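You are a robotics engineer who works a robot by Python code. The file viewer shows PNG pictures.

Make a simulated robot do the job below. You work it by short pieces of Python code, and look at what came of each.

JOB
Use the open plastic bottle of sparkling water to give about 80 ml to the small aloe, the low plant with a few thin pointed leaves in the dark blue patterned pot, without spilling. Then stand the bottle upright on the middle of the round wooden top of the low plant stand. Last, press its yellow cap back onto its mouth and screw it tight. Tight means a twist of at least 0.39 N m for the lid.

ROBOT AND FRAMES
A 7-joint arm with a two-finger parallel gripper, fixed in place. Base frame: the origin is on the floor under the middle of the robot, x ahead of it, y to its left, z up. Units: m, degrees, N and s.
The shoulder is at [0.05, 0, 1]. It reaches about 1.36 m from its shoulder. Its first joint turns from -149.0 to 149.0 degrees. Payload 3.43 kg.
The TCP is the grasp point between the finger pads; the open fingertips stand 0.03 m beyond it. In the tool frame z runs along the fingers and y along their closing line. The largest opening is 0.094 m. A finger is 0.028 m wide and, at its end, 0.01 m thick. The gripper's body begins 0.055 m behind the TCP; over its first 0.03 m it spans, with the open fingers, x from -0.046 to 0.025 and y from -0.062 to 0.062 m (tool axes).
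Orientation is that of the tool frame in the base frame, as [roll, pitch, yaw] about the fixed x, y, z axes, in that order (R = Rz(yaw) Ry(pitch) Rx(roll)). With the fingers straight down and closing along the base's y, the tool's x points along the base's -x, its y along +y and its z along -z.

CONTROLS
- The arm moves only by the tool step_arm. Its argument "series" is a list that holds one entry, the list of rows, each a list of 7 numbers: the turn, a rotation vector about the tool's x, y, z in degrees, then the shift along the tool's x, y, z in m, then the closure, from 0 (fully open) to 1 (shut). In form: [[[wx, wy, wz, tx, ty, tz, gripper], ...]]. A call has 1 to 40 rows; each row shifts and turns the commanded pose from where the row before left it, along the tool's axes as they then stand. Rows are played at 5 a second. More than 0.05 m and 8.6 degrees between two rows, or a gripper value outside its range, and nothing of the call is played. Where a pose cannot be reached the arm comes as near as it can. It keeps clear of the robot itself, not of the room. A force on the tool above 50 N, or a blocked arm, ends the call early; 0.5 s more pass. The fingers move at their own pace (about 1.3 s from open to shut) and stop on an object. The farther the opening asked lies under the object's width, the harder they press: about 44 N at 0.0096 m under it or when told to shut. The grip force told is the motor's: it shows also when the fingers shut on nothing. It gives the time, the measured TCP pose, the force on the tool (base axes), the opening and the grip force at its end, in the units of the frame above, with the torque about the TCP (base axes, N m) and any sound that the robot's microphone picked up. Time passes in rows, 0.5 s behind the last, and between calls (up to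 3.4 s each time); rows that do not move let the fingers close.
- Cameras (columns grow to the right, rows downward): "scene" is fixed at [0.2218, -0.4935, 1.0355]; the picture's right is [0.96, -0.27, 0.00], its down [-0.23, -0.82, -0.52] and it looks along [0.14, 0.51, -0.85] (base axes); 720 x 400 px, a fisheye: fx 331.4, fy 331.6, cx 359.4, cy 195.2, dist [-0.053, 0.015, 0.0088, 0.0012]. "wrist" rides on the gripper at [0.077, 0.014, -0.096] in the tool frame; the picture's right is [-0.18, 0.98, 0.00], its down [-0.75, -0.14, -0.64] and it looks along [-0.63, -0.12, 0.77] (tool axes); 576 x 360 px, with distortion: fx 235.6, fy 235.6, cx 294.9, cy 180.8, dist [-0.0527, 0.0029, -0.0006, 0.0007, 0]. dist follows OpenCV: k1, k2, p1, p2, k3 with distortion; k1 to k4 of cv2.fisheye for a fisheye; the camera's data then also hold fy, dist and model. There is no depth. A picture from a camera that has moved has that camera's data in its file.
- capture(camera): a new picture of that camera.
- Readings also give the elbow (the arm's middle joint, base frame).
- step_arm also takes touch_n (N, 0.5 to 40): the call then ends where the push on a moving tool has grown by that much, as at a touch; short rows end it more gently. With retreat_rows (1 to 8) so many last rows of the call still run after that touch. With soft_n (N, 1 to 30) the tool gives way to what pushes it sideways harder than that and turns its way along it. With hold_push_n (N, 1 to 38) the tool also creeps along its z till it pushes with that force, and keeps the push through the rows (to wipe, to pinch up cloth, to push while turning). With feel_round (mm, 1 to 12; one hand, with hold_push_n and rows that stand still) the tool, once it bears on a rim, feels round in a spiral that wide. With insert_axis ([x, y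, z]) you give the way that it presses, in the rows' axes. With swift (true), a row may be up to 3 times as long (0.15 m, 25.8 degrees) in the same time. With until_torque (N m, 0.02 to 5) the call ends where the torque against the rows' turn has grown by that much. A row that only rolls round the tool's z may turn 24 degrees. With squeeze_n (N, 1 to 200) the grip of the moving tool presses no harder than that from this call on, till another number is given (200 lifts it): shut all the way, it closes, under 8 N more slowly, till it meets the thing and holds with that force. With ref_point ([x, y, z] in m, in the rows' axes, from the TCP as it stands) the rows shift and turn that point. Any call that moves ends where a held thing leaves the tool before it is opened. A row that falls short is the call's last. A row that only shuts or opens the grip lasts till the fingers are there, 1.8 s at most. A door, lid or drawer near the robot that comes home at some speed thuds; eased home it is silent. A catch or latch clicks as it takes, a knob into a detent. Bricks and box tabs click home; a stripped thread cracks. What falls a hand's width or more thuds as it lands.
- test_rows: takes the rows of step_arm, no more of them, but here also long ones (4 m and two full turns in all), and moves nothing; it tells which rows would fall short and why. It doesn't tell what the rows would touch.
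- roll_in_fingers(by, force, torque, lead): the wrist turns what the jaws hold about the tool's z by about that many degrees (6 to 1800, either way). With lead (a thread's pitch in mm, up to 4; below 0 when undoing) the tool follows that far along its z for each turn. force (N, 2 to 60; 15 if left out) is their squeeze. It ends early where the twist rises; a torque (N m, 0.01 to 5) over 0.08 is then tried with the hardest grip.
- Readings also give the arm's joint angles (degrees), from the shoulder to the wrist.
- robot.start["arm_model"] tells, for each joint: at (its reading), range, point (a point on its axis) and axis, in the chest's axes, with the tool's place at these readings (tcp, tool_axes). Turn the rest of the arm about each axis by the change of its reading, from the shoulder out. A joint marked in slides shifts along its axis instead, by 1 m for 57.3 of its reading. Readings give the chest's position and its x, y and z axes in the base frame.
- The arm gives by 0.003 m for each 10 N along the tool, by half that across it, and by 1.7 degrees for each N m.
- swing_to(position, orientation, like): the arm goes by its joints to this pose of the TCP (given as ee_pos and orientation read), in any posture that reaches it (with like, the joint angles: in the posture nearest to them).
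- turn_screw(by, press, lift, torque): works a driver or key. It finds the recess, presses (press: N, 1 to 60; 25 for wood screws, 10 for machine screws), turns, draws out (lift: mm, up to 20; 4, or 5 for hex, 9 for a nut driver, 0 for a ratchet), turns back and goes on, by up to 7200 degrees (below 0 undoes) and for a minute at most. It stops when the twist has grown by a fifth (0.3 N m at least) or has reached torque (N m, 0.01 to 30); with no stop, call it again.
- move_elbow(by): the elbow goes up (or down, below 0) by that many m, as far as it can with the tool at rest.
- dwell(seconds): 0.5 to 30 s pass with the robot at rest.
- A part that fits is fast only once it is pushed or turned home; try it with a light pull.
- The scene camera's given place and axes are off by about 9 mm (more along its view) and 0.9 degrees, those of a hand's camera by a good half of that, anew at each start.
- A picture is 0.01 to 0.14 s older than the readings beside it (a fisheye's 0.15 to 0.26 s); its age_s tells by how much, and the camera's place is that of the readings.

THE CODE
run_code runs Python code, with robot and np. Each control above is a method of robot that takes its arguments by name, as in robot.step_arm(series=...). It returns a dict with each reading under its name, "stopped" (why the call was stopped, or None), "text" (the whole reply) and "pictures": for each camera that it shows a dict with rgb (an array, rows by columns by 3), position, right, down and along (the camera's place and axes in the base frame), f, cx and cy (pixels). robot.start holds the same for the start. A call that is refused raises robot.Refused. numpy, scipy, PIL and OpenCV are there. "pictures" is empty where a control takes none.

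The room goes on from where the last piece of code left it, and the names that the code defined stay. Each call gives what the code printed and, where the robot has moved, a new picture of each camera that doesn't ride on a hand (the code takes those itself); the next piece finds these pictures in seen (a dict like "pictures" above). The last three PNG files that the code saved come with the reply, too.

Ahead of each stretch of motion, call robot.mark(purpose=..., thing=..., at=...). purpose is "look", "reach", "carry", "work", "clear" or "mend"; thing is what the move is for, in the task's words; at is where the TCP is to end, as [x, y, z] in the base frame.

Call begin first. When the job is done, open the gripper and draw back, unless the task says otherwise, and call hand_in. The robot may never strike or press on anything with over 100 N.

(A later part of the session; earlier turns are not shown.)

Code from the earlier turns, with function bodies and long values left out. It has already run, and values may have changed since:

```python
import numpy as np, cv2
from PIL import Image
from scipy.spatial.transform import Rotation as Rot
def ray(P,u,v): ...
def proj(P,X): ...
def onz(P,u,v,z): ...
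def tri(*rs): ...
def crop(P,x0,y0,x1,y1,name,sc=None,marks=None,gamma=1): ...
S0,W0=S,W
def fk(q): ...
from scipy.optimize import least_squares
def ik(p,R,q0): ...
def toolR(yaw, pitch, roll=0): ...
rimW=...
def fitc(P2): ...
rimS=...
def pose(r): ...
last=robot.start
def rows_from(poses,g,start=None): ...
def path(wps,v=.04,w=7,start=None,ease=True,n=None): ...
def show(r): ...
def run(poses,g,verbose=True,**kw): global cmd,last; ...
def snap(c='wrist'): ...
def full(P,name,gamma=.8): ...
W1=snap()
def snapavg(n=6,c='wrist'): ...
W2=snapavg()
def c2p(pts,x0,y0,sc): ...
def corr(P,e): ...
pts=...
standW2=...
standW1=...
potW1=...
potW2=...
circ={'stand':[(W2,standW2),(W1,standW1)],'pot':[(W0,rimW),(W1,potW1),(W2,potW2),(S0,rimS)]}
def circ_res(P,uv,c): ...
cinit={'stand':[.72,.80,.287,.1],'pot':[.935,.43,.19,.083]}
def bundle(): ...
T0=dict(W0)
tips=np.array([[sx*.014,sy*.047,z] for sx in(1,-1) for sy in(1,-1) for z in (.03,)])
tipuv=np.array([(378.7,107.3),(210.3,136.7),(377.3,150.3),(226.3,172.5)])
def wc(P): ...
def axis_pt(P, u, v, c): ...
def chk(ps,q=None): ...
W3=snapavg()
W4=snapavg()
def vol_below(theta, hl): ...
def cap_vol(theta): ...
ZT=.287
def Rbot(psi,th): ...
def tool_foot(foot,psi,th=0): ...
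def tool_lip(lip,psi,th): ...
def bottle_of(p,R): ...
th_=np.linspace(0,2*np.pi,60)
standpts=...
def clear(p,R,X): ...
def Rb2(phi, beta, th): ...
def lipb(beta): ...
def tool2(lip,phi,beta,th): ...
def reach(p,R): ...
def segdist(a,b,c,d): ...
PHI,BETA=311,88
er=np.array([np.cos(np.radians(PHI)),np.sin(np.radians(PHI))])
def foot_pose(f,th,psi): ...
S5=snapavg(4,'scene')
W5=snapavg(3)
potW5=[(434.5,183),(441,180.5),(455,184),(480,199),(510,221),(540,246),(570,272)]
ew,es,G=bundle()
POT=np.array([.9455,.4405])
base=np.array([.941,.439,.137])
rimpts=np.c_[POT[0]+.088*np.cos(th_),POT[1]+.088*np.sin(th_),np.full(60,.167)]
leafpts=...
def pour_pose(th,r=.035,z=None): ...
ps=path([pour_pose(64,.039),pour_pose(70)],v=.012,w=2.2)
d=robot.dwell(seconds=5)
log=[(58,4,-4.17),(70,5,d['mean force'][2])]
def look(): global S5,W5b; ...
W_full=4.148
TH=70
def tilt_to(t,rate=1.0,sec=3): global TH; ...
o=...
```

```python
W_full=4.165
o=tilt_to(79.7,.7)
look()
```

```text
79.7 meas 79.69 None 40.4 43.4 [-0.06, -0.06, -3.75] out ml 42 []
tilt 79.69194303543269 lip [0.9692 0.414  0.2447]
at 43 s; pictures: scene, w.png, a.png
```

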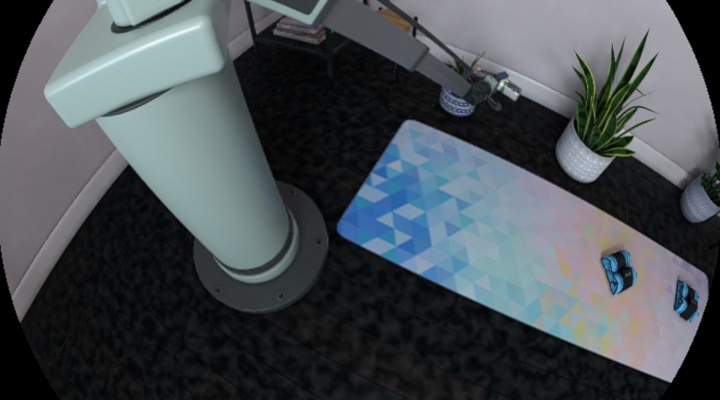

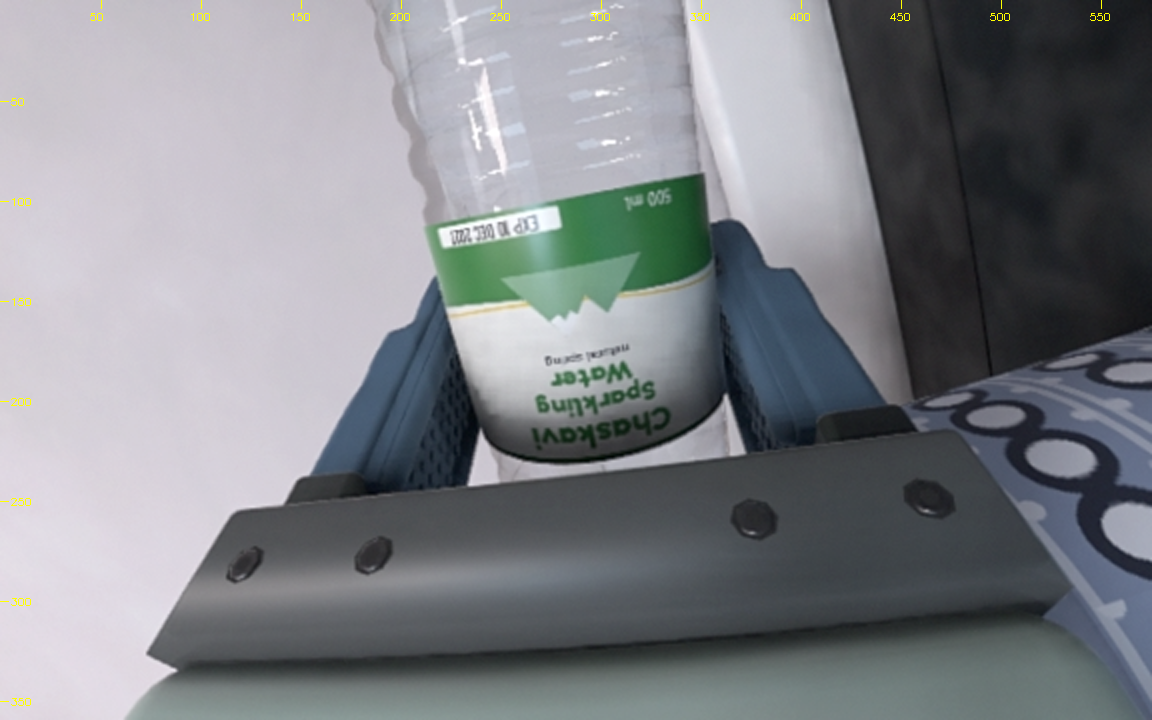

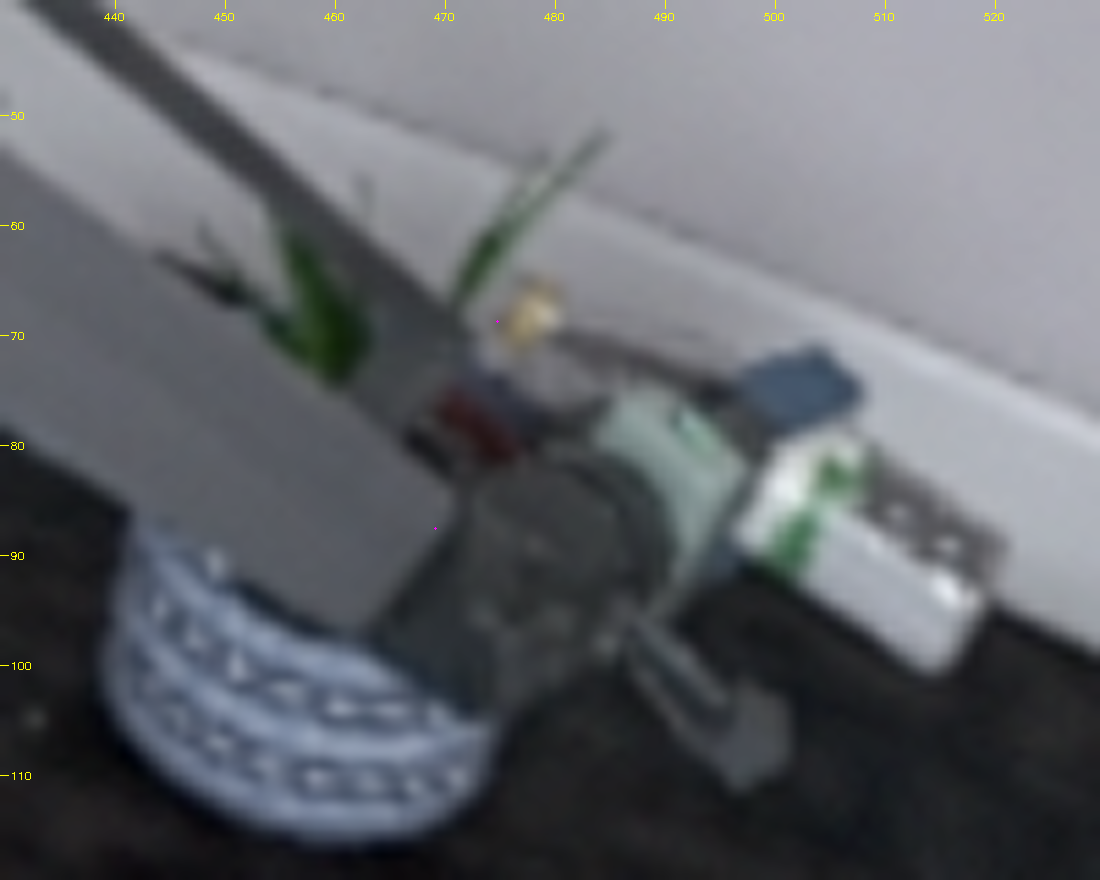

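```python
d=robot.dwell(seconds=5);log.append((TH,5,d['mean force'][2]));print(d['time_s'],d['mean force'],(W_full+d['mean force'][2])/9.81*1000)
print([(t,round(cap_vol(t))) for t in np.arange(76,84,.5)])
W6=snapavg(4);crop(W6,170,0,370,130,'b.png',gamma=2)
```

```text
51.9 [0.06, 0.06, -3.73] 44.342507645259936
[(np.float64(76.0), 414), (np.float64(76.5), 408), (np.float64(77.0), 402), (np.float64(77.5), 396), (np.float64(78.0), 388), (np.float64(78.5), 381), (np.float64(79.0), 372), (np.float64(79.5), 363), (np.float64(80.0), 354), (np.float64(80.5), 344), (np.float64(81.0), 333), (np.float64(81.5), 323), (np.float64(82.0), 312), (np.float64(82.5), 301), (np.float64(83.0), 290), (np.float64(83.5), 279)]
at 52 s; pictures: scene, b.png
```

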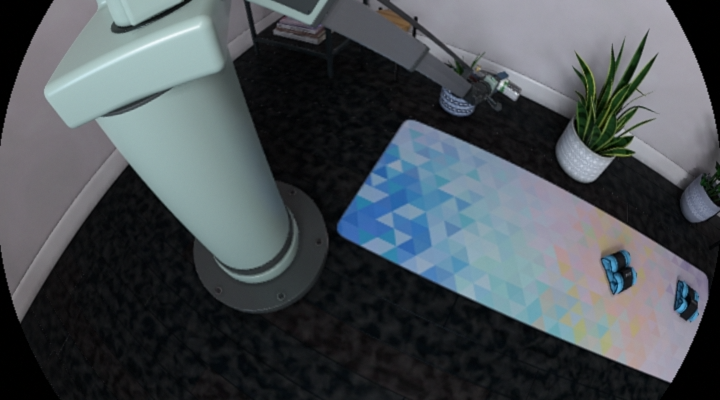

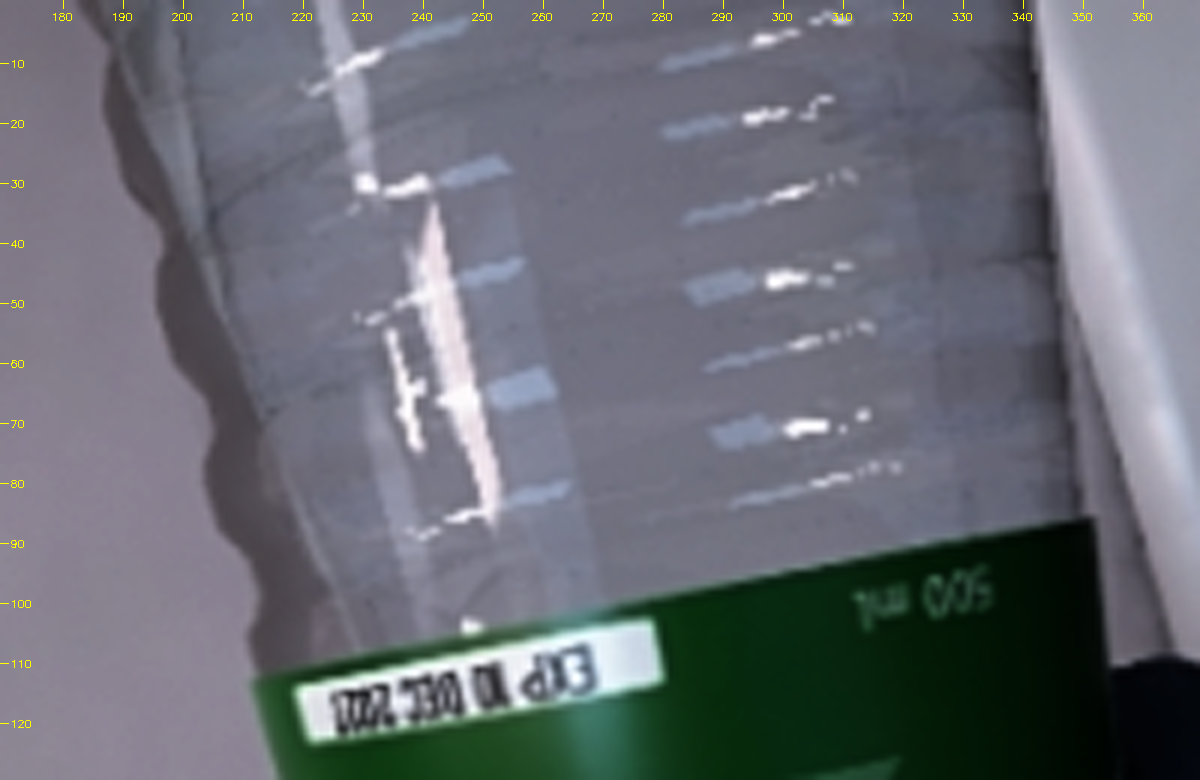

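```python
o=tilt_to(81.3,.55,3)
d=robot.dwell(seconds=7);log.append((TH,7,d['mean force'][2]));print(d['time_s'],d['mean force'],(W_full+d['mean force'][2])/9.81*1000)
look()
```

```text
81.3 meas 81.34 None 52.6 55.6 [0.08, 0.12, -3.56] out ml 62 []
62.6 [-0.06, -0.02, -3.45] 72.8848114169215
tilt 81.33893752133106 lip [0.9689 0.413  0.2442]
at 63 s; pictures: scene, w.png, a.png
```

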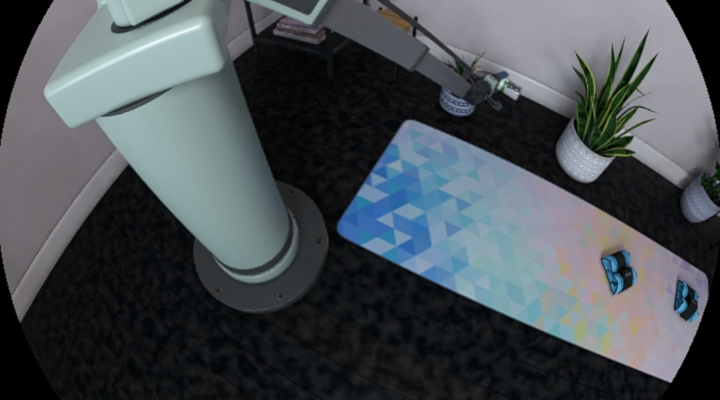

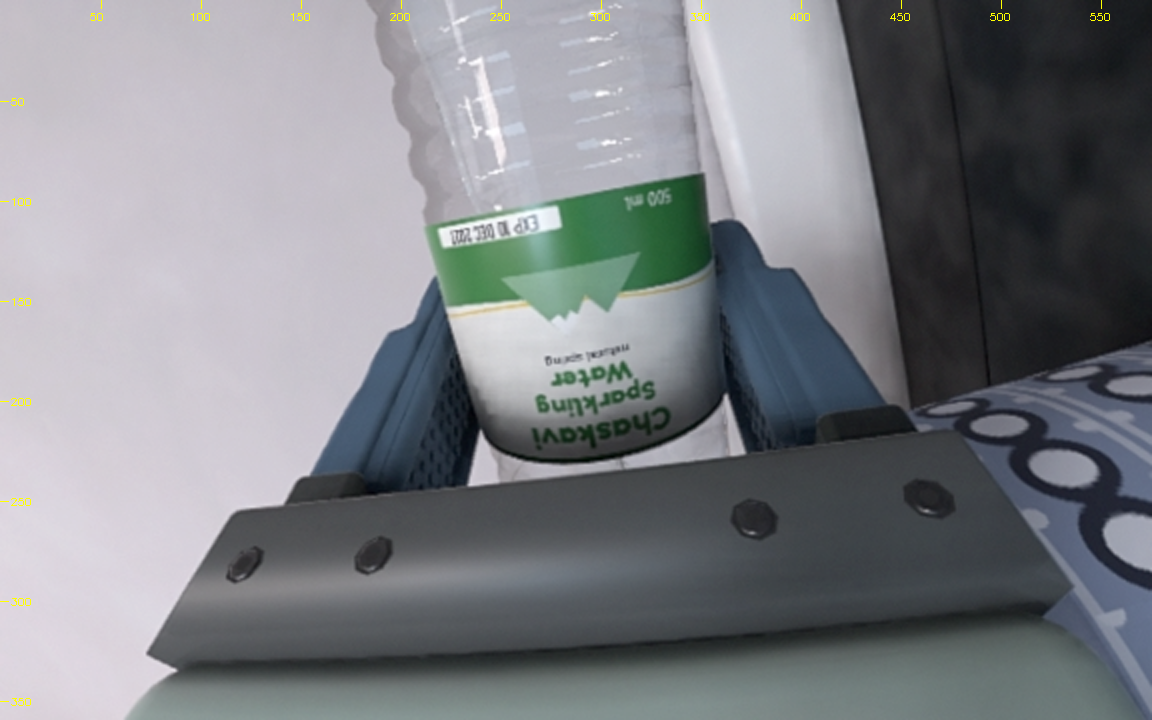

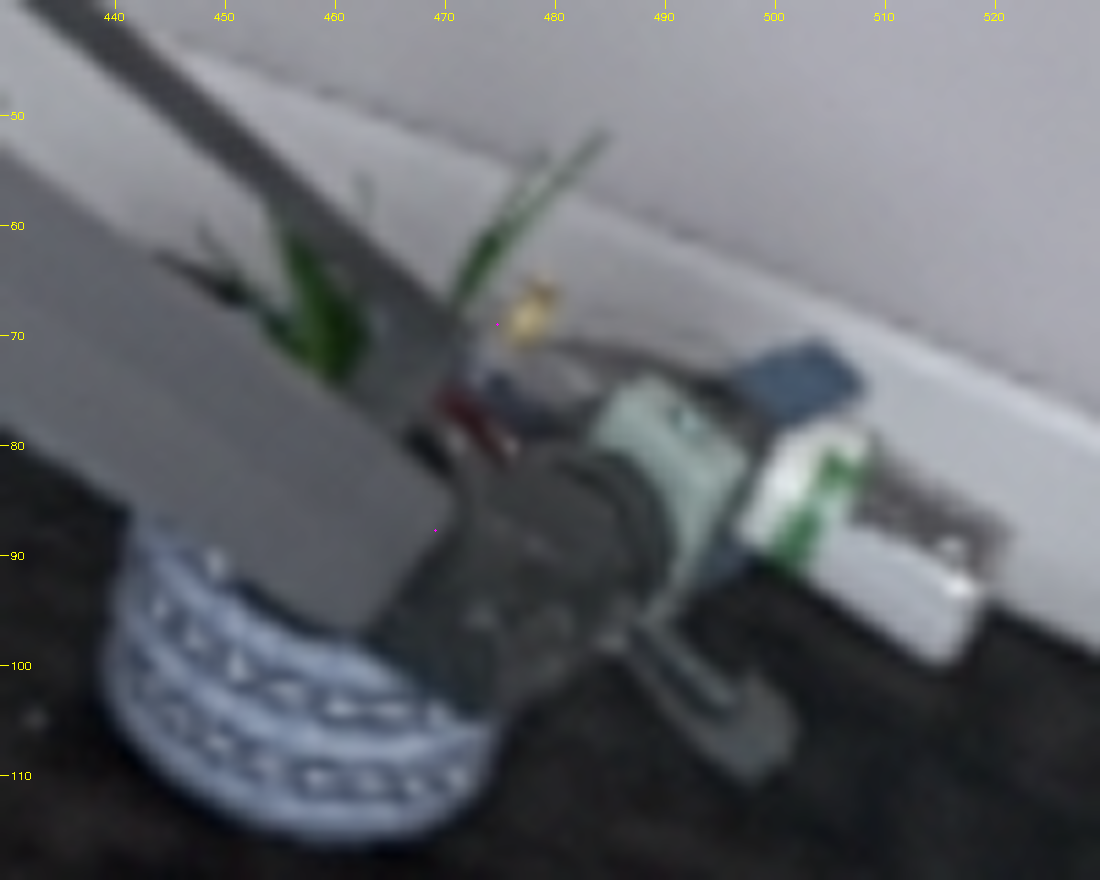

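```python
o=tilt_to(81.58,.55,2)
d=robot.dwell(seconds=7);log.append((TH,7,d['mean force'][2]));print(d['time_s'],d['mean force'],(W_full+d['mean force'][2])/9.81*1000)
```

```text
81.58 meas 81.34 None 66.6 68.7 [-0.04, 0.13, -3.33] out ml 85 []
75.7 [-0.16, 0.08, -3.32] 86.13659531090725
at 76 s; pictures: scene
```

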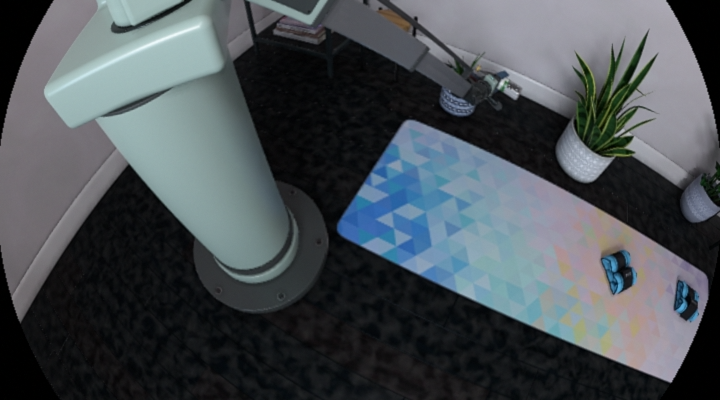

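```python
MID=np.array([.734,.811]);hd2=np.degrees(np.arctan2(MID[1],MID[0]-.05))
wps=[pour_pose(74),pour_pose(62,.045),pour_pose(48,.066),pour_pose(35,.078),foot_pose([1.035,.315,.325],17,43),foot_pose([.915,.44,.385],2,45),foot_pose([.79,.68,.37],0,48),foot_pose([*(MID+[.004,-.012]),.325],0,hd2),foot_pose([*MID,.296],0,hd2)]
ps=path(wps,v=.034,w=5)
print(len(ps),np.array([clear(p,R,leafpts)+clear(p,R,rimpts)+clear(p,R,standpts) for p,R in ps]).min(0))
print(robot.test_rows(series=[rows_from(ps,1)])['text'])
robot.mark(purpose='carry',thing='bottle, to the middle of the round wooden top of the plant stand',at=[float(x) for x in foot_pose([*MID,ZT],0,hd2)[0]])
r=run(ps,1)
W7=snapavg(4);S7=snapavg(4,'scene');full(W7,'w.png')
f,Rb=bottle_of(*pose(r));print(f)
crop(S7,340,0,440,90,'a.png',gamma=.7)
```

```text
33 [0.02  0.027 0.041 0.011 0.034 0.035]
every row is in reach
time_s: 82.6
ee_pos: [0.7313, 0.8094, 0.3975]
orientation: [-179.7, 69.9, -129.8]
force: [-0.2, 0.3, -3.6]
ft_torque: [-0.03, 0.0, 0.02]
opening: 0.0653
grip_force: 20.0
joint angles: [-49.9, 58.4, 14.8, 15.1, 0.7, 11.5, -0.7]
elbow: [0.555, 0.6023, 0.517]
joints allow a turn about the tool's z of: [170.0, -170.0]
chest position: [0.0009, 0.0016, 1.0002]
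chest axes: [[1.0, 0.0, -0.0001], [0.0, 1.0, -0.0001], [0.0001, 0.0001, 1.0]]
err mm [-0.6091 -0.7695  0.5   ] [-0.1427 -0.0146  0.0626]
[0.7334 0.81   0.2965]
at 83 s; pictures: scene, w.png, a.png
```

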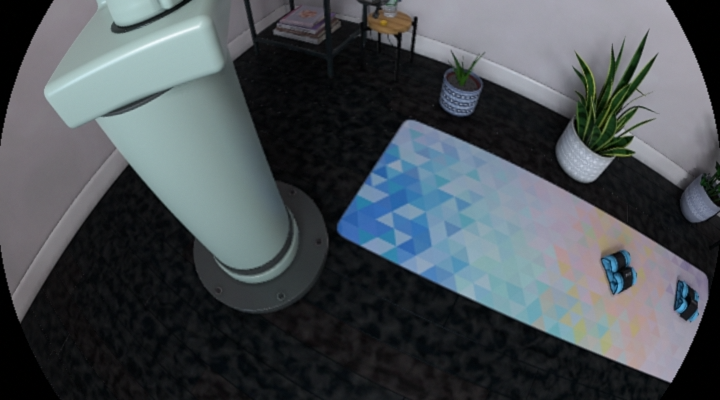

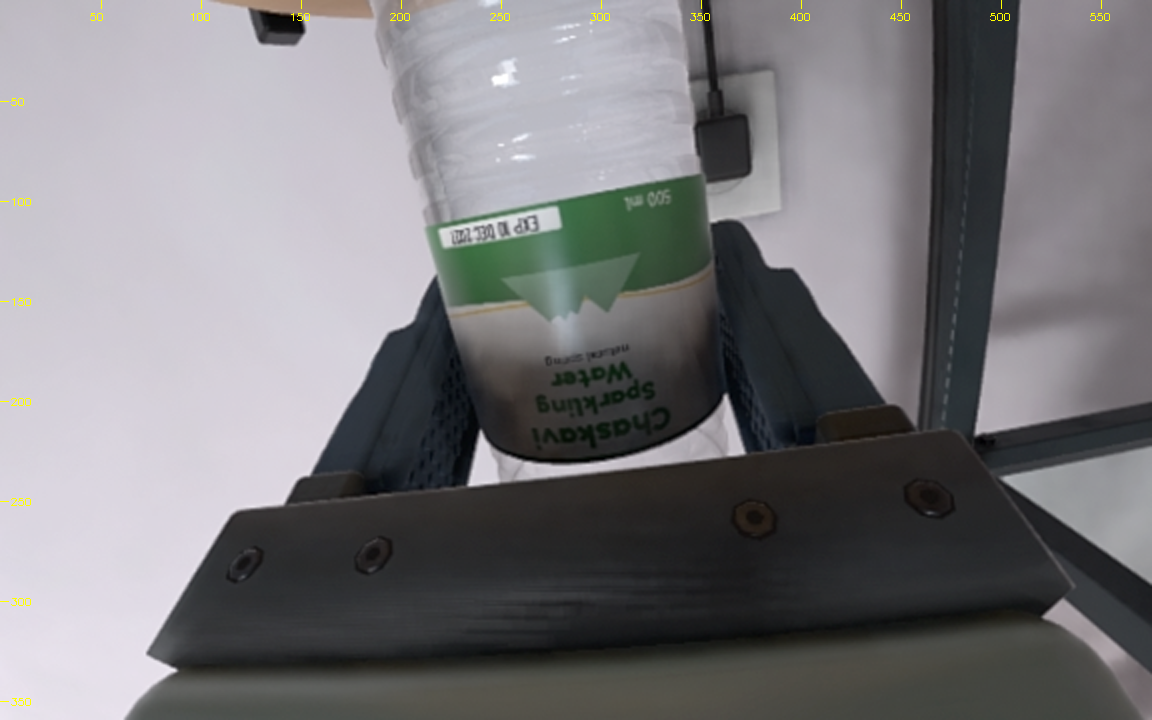

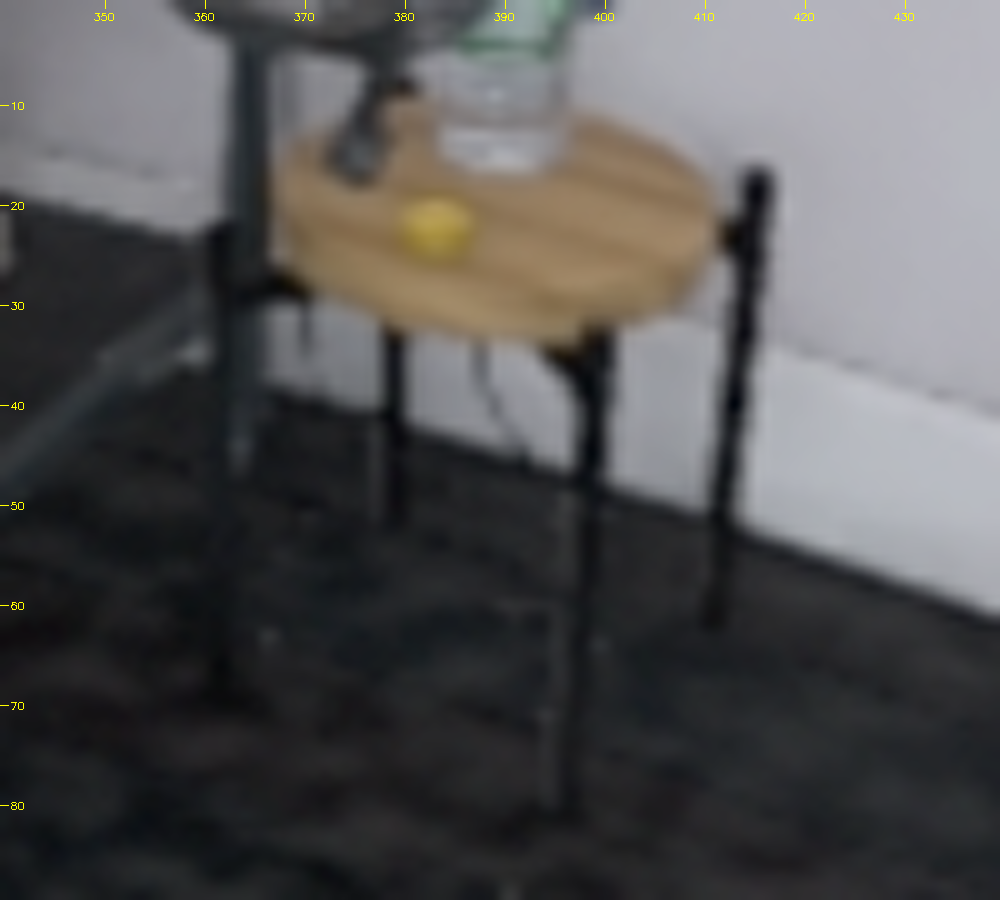

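```python
ps=[foot_pose([*MID,z],0,hd2) for z in(.2925,.2895,.2875,.286,.2845)]
r=run(ps,1,touch_n=4)
print(bottle_of(*pose(r))[0])
```

```text
time_s: 84.4
ee_pos: [0.7323, 0.8103, 0.3873]
orientation: [-179.7, 69.8, -129.9]
force: [0.6, 0.5, -3.0]
ft_torque: [0.01, 0.04, 0.01]
opening: 0.0653
grip_force: 20.1
joint angles: [-49.9, 58.1, 14.9, 15.2, 0.5, 11.8, -0.6]
elbow: [0.5539, 0.6012, 0.5118]
joints allow a turn about the tool's z of: [170.0, -170.0]
chest position: [0.0009, 0.0016, 1.0002]
chest axes: [[1.0, 0.0, -0.0001], [0.0, 1.0, -0.0001], [0.0001, 0.0001, 1.0]]
stopped in row 5: the force on the tool changed by as much as was asked; the commanded pose now lies on the row's line, as far along as the tool got
err mm [0.3909 0.1305 1.8   ] [-0.2195  0.0497 -0.0373]
[0.7343 0.8107 0.2863]
at 84 s; pictures: scene
```

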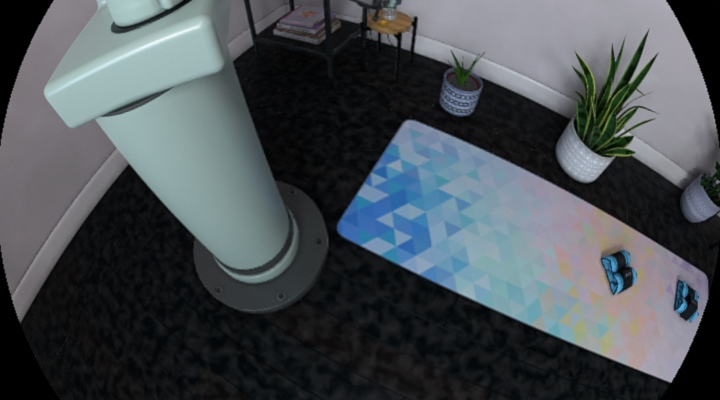

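```python
cmd=(np.r_[ps[-1][0][:2],last['ee_pos'][2]],ps[-1][1])
BOT=np.array([.7343,.8107,0]);CAP=np.array([.685,.760,.294])
hd3=50.1;h3=np.array([np.cos(np.radians(hd3)),np.sin(np.radians(hd3)),0]);Rc=toolR(hd3,75)
pre=CAP-.068*Rc[:,2]
ps=path([(cmd[0]-.05*h3+[0,0,.003],toolR(hd2,22)),(cmd[0]-.088*h3+[0,0,.003],toolR(hd3,36)),(pre,Rc)],v=.025,w=7)
def botclear(p,R,op):
    X=np.array([[x,y,z] for x in(-.014,.014) for y in(-op/2,op/2) for z in np.linspace(-.05,.03,9)]+[[x,y,z] for x in(-.046,.025) for y in(0,.03) for z in(-.055,-.085,-.13)])@R.T+p
    return (np.linalg.norm(X[:,:2]-BOT[:2],axis=1)-np.interp(X[:,2]-ZT,[0,.14,.19,.215,.23],[.033,.033,.017,.014,-.1])).min()
g=np.interp(np.arange(len(ps)),[0,5,len(ps)-2],[.05,.05,.45])
print([round(float(botclear(p,R,.094*(1-gg))),3) for (p,R),gg in zip(ps,g)]);print(chk(ps).round(0))
robot.mark(purpose='clear',thing='bottle',at=[float(x) for x in ps[4][0]])
r=run([cmd],.05,verbose=False)
print(r['opening'],r['force'])
robot.mark(purpose='reach',thing='yellow cap',at=[float(x) for x in CAP-.022*Rc[:,2]])
r=run(ps,list(g))
W8=snapavg(6);full(W8,'w.png')
```

```text
[0.01, 0.01, 0.014, 0.026, 0.038, 0.039, 0.038, 0.038, 0.037, 0.037, 0.028, 0.025]
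[[-50.  58.  15.  15.   0.  12.  -0.]
 [-50.  58.  14.  14.   0.  12.  -0.]
 [-50.  57.  14.  14.   0.  11.  -0.]
 [-50.  58.  13.  13.  -1.   4.   1.]
 [-50.  58.  13.  13.   3.  -3.  -3.]
 [-50.  60.  13.  13.   1. -11.  -1.]
 [-50.  61.  13.  13.   0. -19.  -0.]
 [-50.  62.  13.  13.   0. -27.  -0.]
 [-50.  63.  14.  14.   0. -34.  -0.]
 [-50.  64.  14.  14.   0. -42.  -0.]
 [-50.  64.  15.  15.   0. -47.  -0.]
 [-50.  64.  15.  15.  -0. -49.   0.]]
0.0896 [-0.2, 0.9, 0.1]
time_s: 88.0
ee_pos: [0.6727, 0.7456, 0.36]
orientation: [-179.9, 14.7, -130.0]
force: [1.2, -0.3, -0.6]
ft_torque: [0.03, 0.03, 0.03]
opening: 0.0561
grip_force: 0.1
joint angles: [-50.1, 64.1, 14.9, 15.2, 0.0, -49.4, 0.2]
elbow: [0.583, 0.6382, 0.5965]
joints allow a turn about the tool's z of: [170.0, -170.0]
chest position: [0.0008, 0.0015, 1.0002]
chest axes: [[1.0, 0.0, 0.0], [0.0, 1.0, 0.0], [0.0, 0.0, 1.0]]
err mm [-1.0107 -0.8981  0.317 ] [-0.292   0.1185 -0.1256]
at 88 s; pictures: scene, w.png
```

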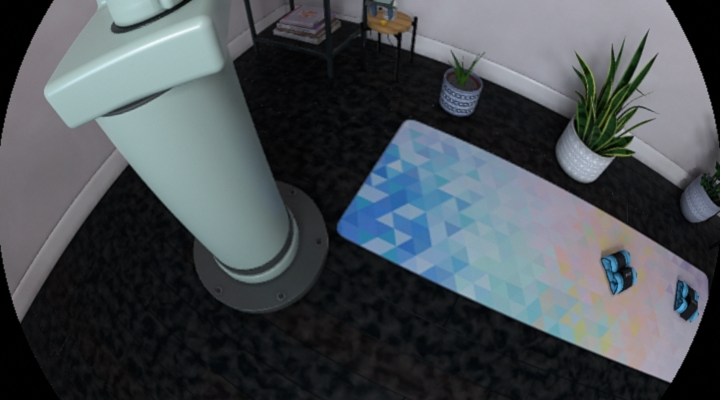

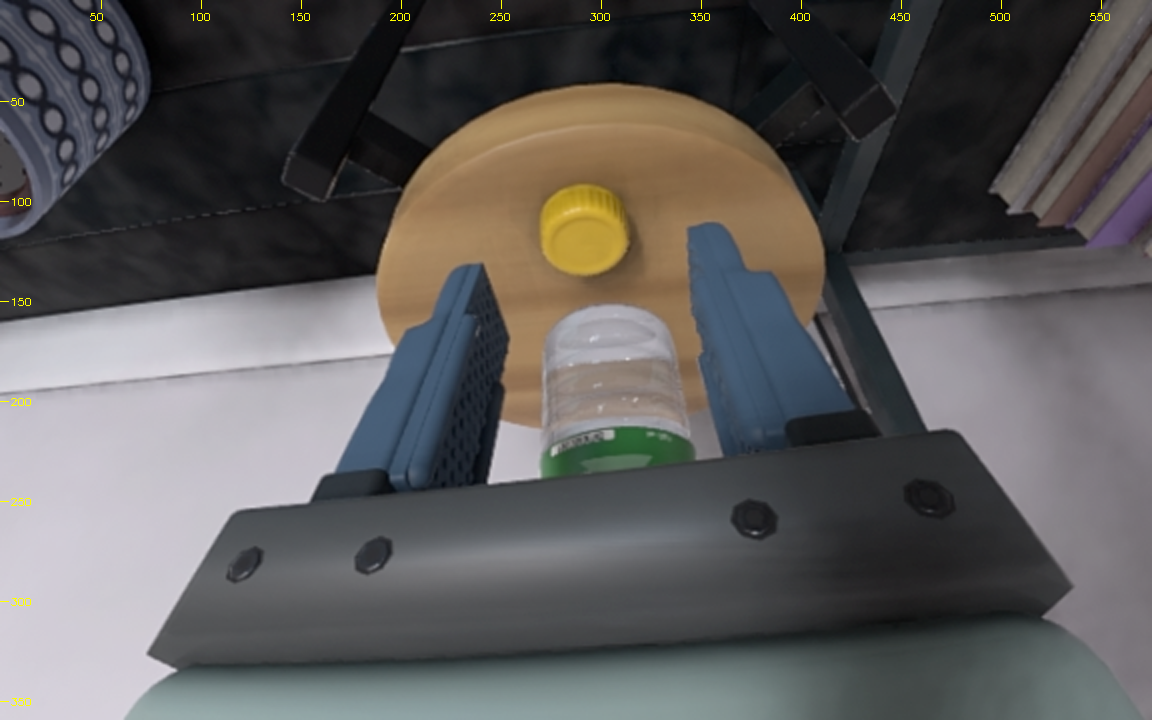

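```python
crop(W8,225,75,365,185,'a.png',sc=8,gamma=1);crop(W8,130,30,460,230,'b.png',sc=4,gamma=.9)
S8=snapavg(6,'scene')
a=cv2.resize((255*(S8['rgb'][40:135,420:515]/255.)**.6).astype(np.uint8),None,fx=7,fy=7,interpolation=cv2.INTER_CUBIC);b=cv2.resize((255*(S0['rgb'][40:135,420:515]/255.)**.6).astype(np.uint8),None,fx=7,fy=7,interpolation=cv2.INTER_CUBIC)
Image.fromarray(np.hstack([b,a])).save('c.png')
```

```text
at 88 s; pictures: a.png, b.png, c.png
```

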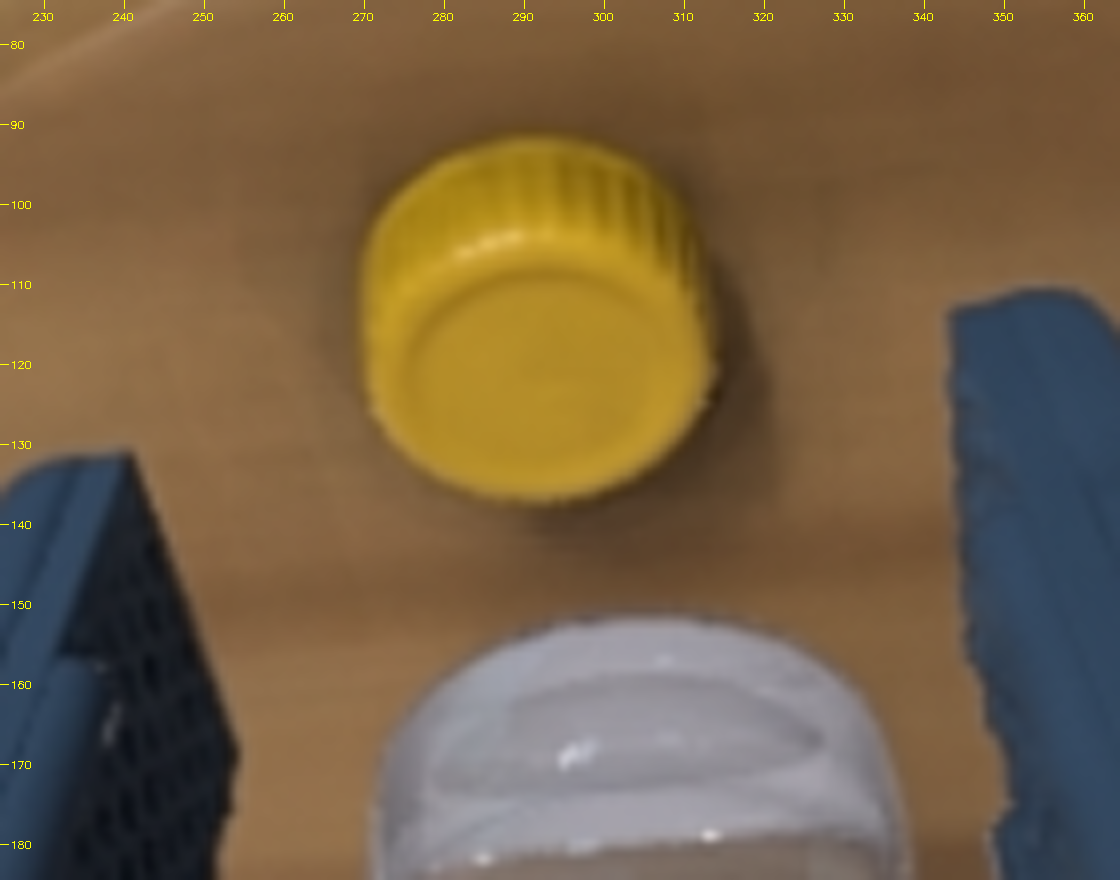

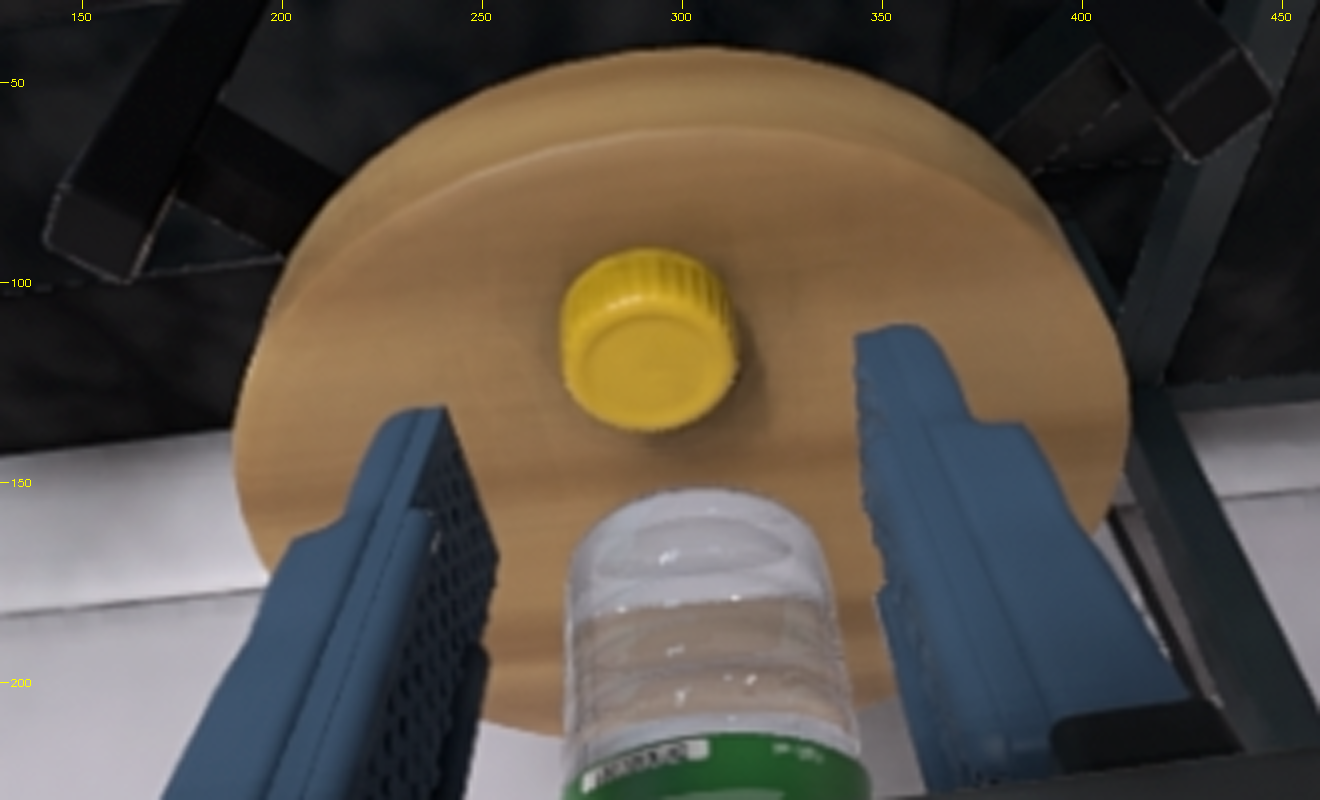

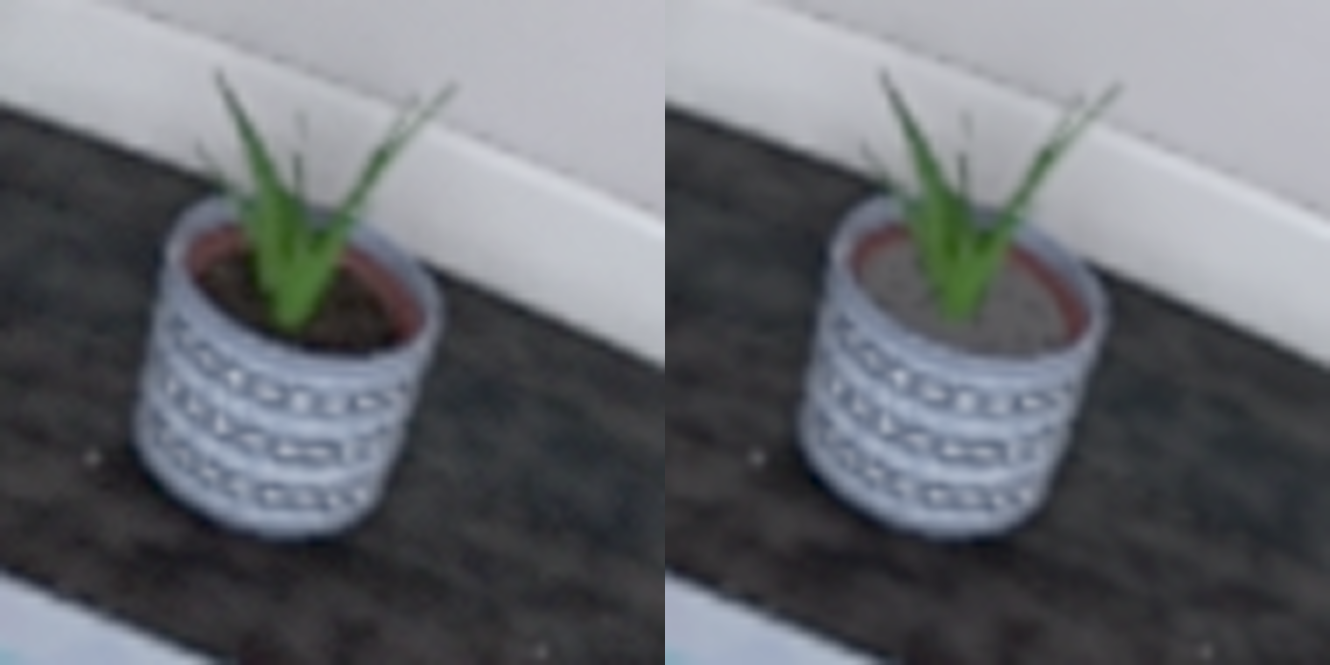

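```python
standW8=c2p([(700,128),(600,138),(500,166),(400,213),(320,270),(262,345),(234,440),(242,520),(266,575),(490,723),(550,737),(870,705),(1100,528),(1125,460),(1129,390),(1110,315),(1060,243),(980,187),(880,147),(790,131)],130,30,4)
circ['stand']=[(W2,standW2),(W1,standW1),(W3,c2p([(60,3),(110,24),(170,45),(260,64),(350,75),(440,78)],150,0,5)),(W8,standW8),(W4,[(60,2),(100,9),(140,13),(180,14.7)])]
pts['cap']=[(W2,318.3,33.7),(W1,505.3,40.7),(S0,383.3,21.0),(W8,292.1,121.0)]
capTop8=c2p([(366,380),(378,420),(410,460),(470,492),(540,501),(610,489),(670,455),(705,410),(716,365)],225,75,8)
capBot8=c2p([(364,270),(380,220),(420,177),(480,145),(540,135),(600,146),(650,175),(685,215)],225,75,8)
capTop2=c2p([(468,305),(490,334),(540,347),(590,332),(622,298),(634,262)],250,0,8)
capBot2=c2p([(457,235),(470,198),(510,168),(555,157),(595,167),(615,192)],250,0,8)
circ['capT']=[(W8,capTop8),(W2,capTop2)];circ['capB']=[(W8,capBot8),(W2,capBot2)]
cinit['capT']=[.685,.76,.3,.015];cinit['capB']=[.685,.76,.288,.015]
op8=robot.dwell(seconds=.5)['opening'] if False else None
ew,es,G=bundle()
print(proj(corr(T0,ew),tips)-tipuv)
for op in(.0517,.0561):print(proj(corr(T0,ew),[[.014,op/2,.03],[.014,-op/2,.03],[-.014,-op/2,.03]]),'obs (343,113.3),(241,131),(254.3,168.5)')
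print('bottle',[np.array(axis_pt(W8,*uv,BOT)) for uv in[(270.7,180),(270,232),(338.5,182),(347,227)]])
pT,RT=pose(last);print('cap top in tool',RT.T@(G['cap']-pT))
```

```text
cost 58.424273085955576 ew [0.2977 2.2257 7.7937] [ 0.2119  0.0779 -0.0395] +- [0.6108 0.4044 0.4613] [0.0666 0.0862 0.0471] 
es [0.408  0.7282 2.9731] [-0.938   0.1099  0.227 ]
cap [0.6844 0.7577 0.302 ]
plug [0.8033 1.0161 0.347 ]
C [1.0316 0.4401 0.3258]
D [1.0423 0.4923 0.2748]
E [0.9714 0.5202 0.2405]
F [0.893  0.5165 0.224 ]
G [0.8553 0.4499 0.3264]
A [0.8642 0.3805 0.2943]
B [0.9381 0.3841 0.268 ]
legR [0.8616 0.8052 0.2842]
ring [0.742  0.8193 0.4881]
plate [0.7835 1.0523 0.3063]
date [0.7226 0.7997 0.3547]
stand [0.7301 0.8066 0.2883 0.101 ]
pot [0.947  0.4402 0.1645 0.0863]
capT [0.6841 0.7574 0.3029 0.0151]
capB [0.6861 0.7589 0.2876 0.0153]
[[-3.5955  0.6498]
 [ 0.607  -0.0546]
 [-3.2953  0.9412]
 [ 1.7071  1.2151]]
[[335.93   114.5202]
 [245.3113 130.3808]
 [258.9115 168.9048]] obs (343,113.3),(241,131),(254.3,168.5)
[[339.9589 113.8365]
 [241.6538 131.0404]
 [255.6369 169.4132]] obs (343,113.3),(241,131),(254.3,168.5)
bottle [array([ 0.3009, -0.0295]), array([ 0.3524, -0.0295]), array([0.3101, 0.0326]), array([0.3536, 0.0326])]
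cap top in tool [-0.0016 -0.0011  0.0603]
at 88 s; pictures: none, as the robot has not moved
```

```python
Rc=toolR(hd3,78);Pc=np.array([.6846,.7576,.2975]);pgc=Pc-.0254*Rc[:,2]
print(botclear(pgc,Rc,.05))
ps=path([(pgc-.018*Rc[:,2],Rc),(pgc,Rc)],v=.012,w=3)
robot.mark(purpose='reach',thing='yellow cap',at=[float(x) for x in pgc])
r=run(ps+[ps[-1]],list(np.linspace(.45,.54,len(ps)))+[1.0],squeeze_n=40)
W9=snapavg(6);crop(W9,225,75,385,245,'a.png',sc=6,gamma=.9)
```

```text
0.011523975918359568
time_s: 89.9
ee_pos: [0.6816, 0.7524, 0.3235]
orientation: [-179.8, 12.0, -130.2]
force: [0.7, -0.1, -0.8]
ft_torque: [0.01, 0.03, 0.0]
opening: 0.0304
grip_force: 44.1
joint angles: [-50.1, 62.9, 15.8, 16.1, -0.3, -50.8, 0.4]
elbow: [0.5984, 0.6551, 0.5613]
joints allow a turn about the tool's z of: [170.0, -170.0]
chest position: [0.0008, 0.0015, 1.0002]
chest axes: [[1.0, 0.0, 0.0], [0.0, 1.0, 0.0], [0.0, 0.0, 1.0]]
err mm [ 0.3875 -1.1486  1.1551] [-0.1259 -0.1498 -0.3416]
at 90 s; pictures: scene, a.png
```

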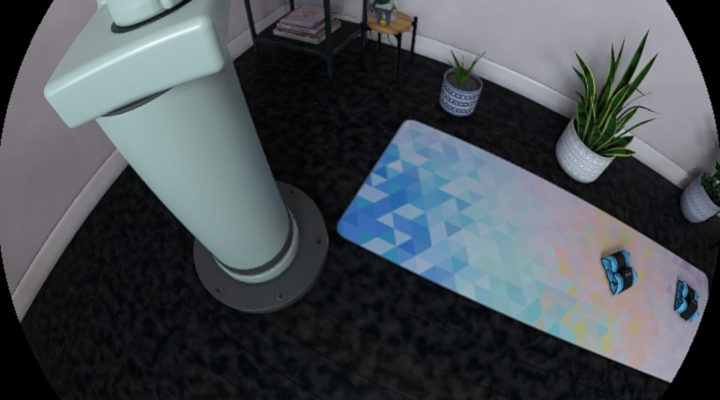

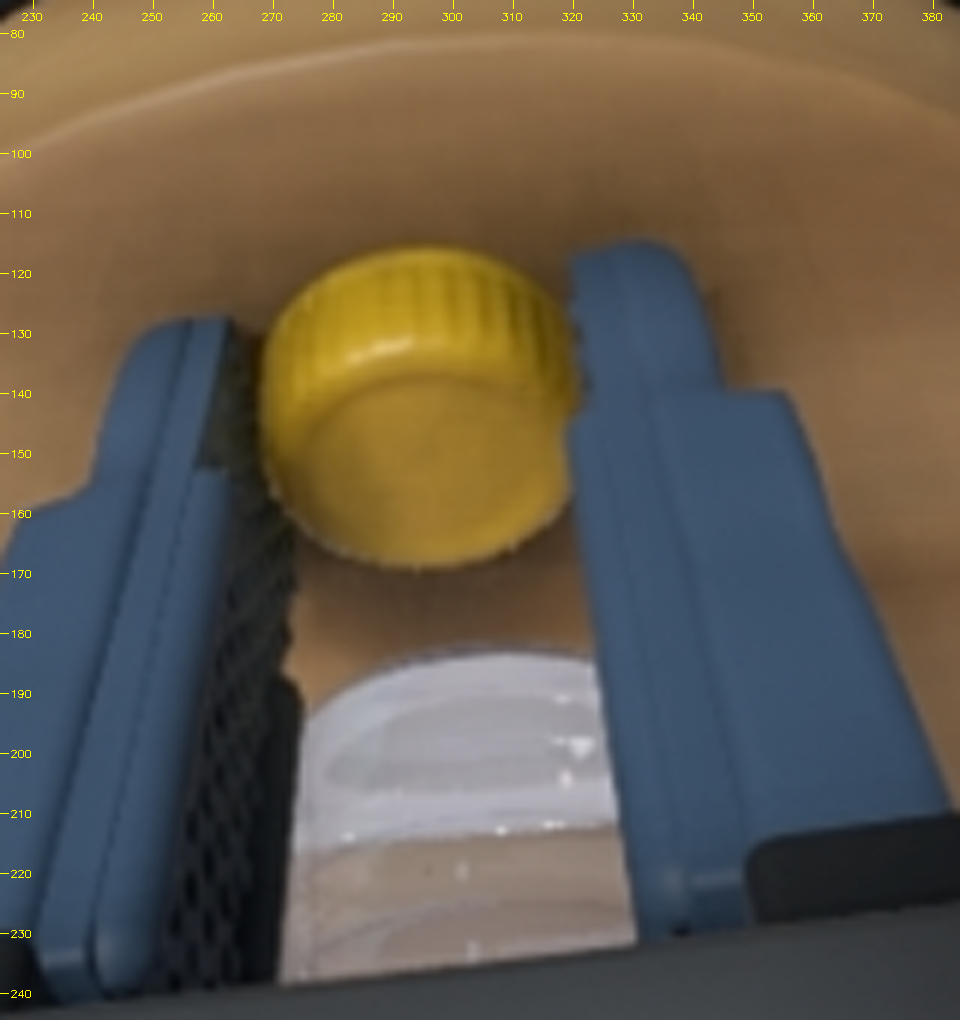

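```python
capBot9=c2p([(262,385),(275,335),(310,290),(360,260),(425,247),(480,254),(530,281),(562,320)],225,75,6)
capTop9=c2p([(268,470),(285,510),(320,543),(370,563),(420,569),(480,560),(530,535),(568,497)],225,75,6)
def fit_fixed(P,uv,z,r,c0):
    s=least_squares(lambda c:circ_res(wc(P),uv,[c[0],c[1],z,r]),c0,x_scale=.01);return s.x,np.sqrt(2*s.cost/len(uv))
print(fit_fixed(W9,capBot9,.288,.0152,[.685,.757]),fit_fixed(W9,capTop9,.302,.0151,[.685,.757]))
print('W8',fit_fixed(W8,capBot8,.288,.0152,[.685,.757]),fit_fixed(W8,capTop8,.302,.0151,[.685,.757]))
pT,RT=pose(last)
cxy=(fit_fixed(W9,capBot9,.288,.0152,[.685,.757])[0]+fit_fixed(W9,capTop9,.302,.0151,[.685,.757])[0])/2
capB_t=RT.T@(np.r_[cxy,.288]-pT);capAx_t=RT.T@np.array([0,0,-1.]);print(capB_t,capAx_t)
Rc0=cmd[1].copy()
def cap_pose(c,turn):
    # c: centre of the cap's lower rim; turn: degrees clockwise seen from above
    R=Rot.from_euler('z',-turn,degrees=True).as_matrix()@Rc0
    return np.array(c)-R@capB_t,R
ZM=.502
c0=cmd[0]+cmd[1]@capB_t
wps=[cap_pose(c0+[0,0,.02],0),cap_pose(c0+[0,0,.15],0),cap_pose([*(BOT[:2]-.06*h3[:2]),.515],-35),cap_pose([*(BOT[:2]-.025*h3[:2]),.538],-68),cap_pose([*BOT[:2],.534],-92)]
ps=path(wps,v=.035,w=8)
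print(len(ps),min(botclear(p,R,.05) for p,R in ps),chk(ps)[-1].round(1),robot.test_rows(series=[rows_from(ps,1)])['text'])
robot.mark(purpose='carry',thing='yellow cap, onto the mouth of the bottle',at=[float(x) for x in cap_pose([*BOT[:2],.495],-155)[0]])
r=run(ps,1)
W10=snapavg(6);full(W10,'w.png');crop(W10,225,45,365,185,'a.png',sc=7,gamma=1,marks=proj(wc(W10),[[*BOT[:2],ZM],[*BOT[:2],.488]]))
```

```text
(array([0.6837, 0.7585]), np.float64(0.4395595351592745)) (array([0.682 , 0.7573]), np.float64(0.4178994388259457))
W8 (array([0.6859, 0.7586]), np.float64(0.13938702717818627)) (array([0.6848, 0.758 ]), np.float64(0.0679655148132518))
[0.0025 0.0027 0.0358] [0.2079 0.0034 0.9781]
18 0.011523975918359568 [-47.3  77.6  17.   17.   12.2 -78.8 -97.3] every row is in reach
time_s: 93.9
ee_pos: [0.7394, 0.809, 0.5696]
orientation: [-179.8, 12.0, -37.9]
force: [1.2, -0.1, -0.1]
ft_torque: [0.02, 0.0, 0.0]
opening: 0.0304
grip_force: 44.0
joint angles: [-47.3, 77.6, 16.8, 17.0, 12.2, -78.6, -97.3]
elbow: [0.7059, 0.7107, 0.7858]
joints allow a turn about the tool's z of: [270.0, -70.0]
chest position: [0.0008, 0.0015, 1.0002]
chest axes: [[1.0, 0.0, 0.0], [0.0, 1.0, 0.0], [0.0, 0.0, 1.0]]
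err mm [-0.54   -0.7912  0.1092] [ 0.1544 -0.1202 -0.0416]
at 94 s; pictures: scene, w.png, a.png
```

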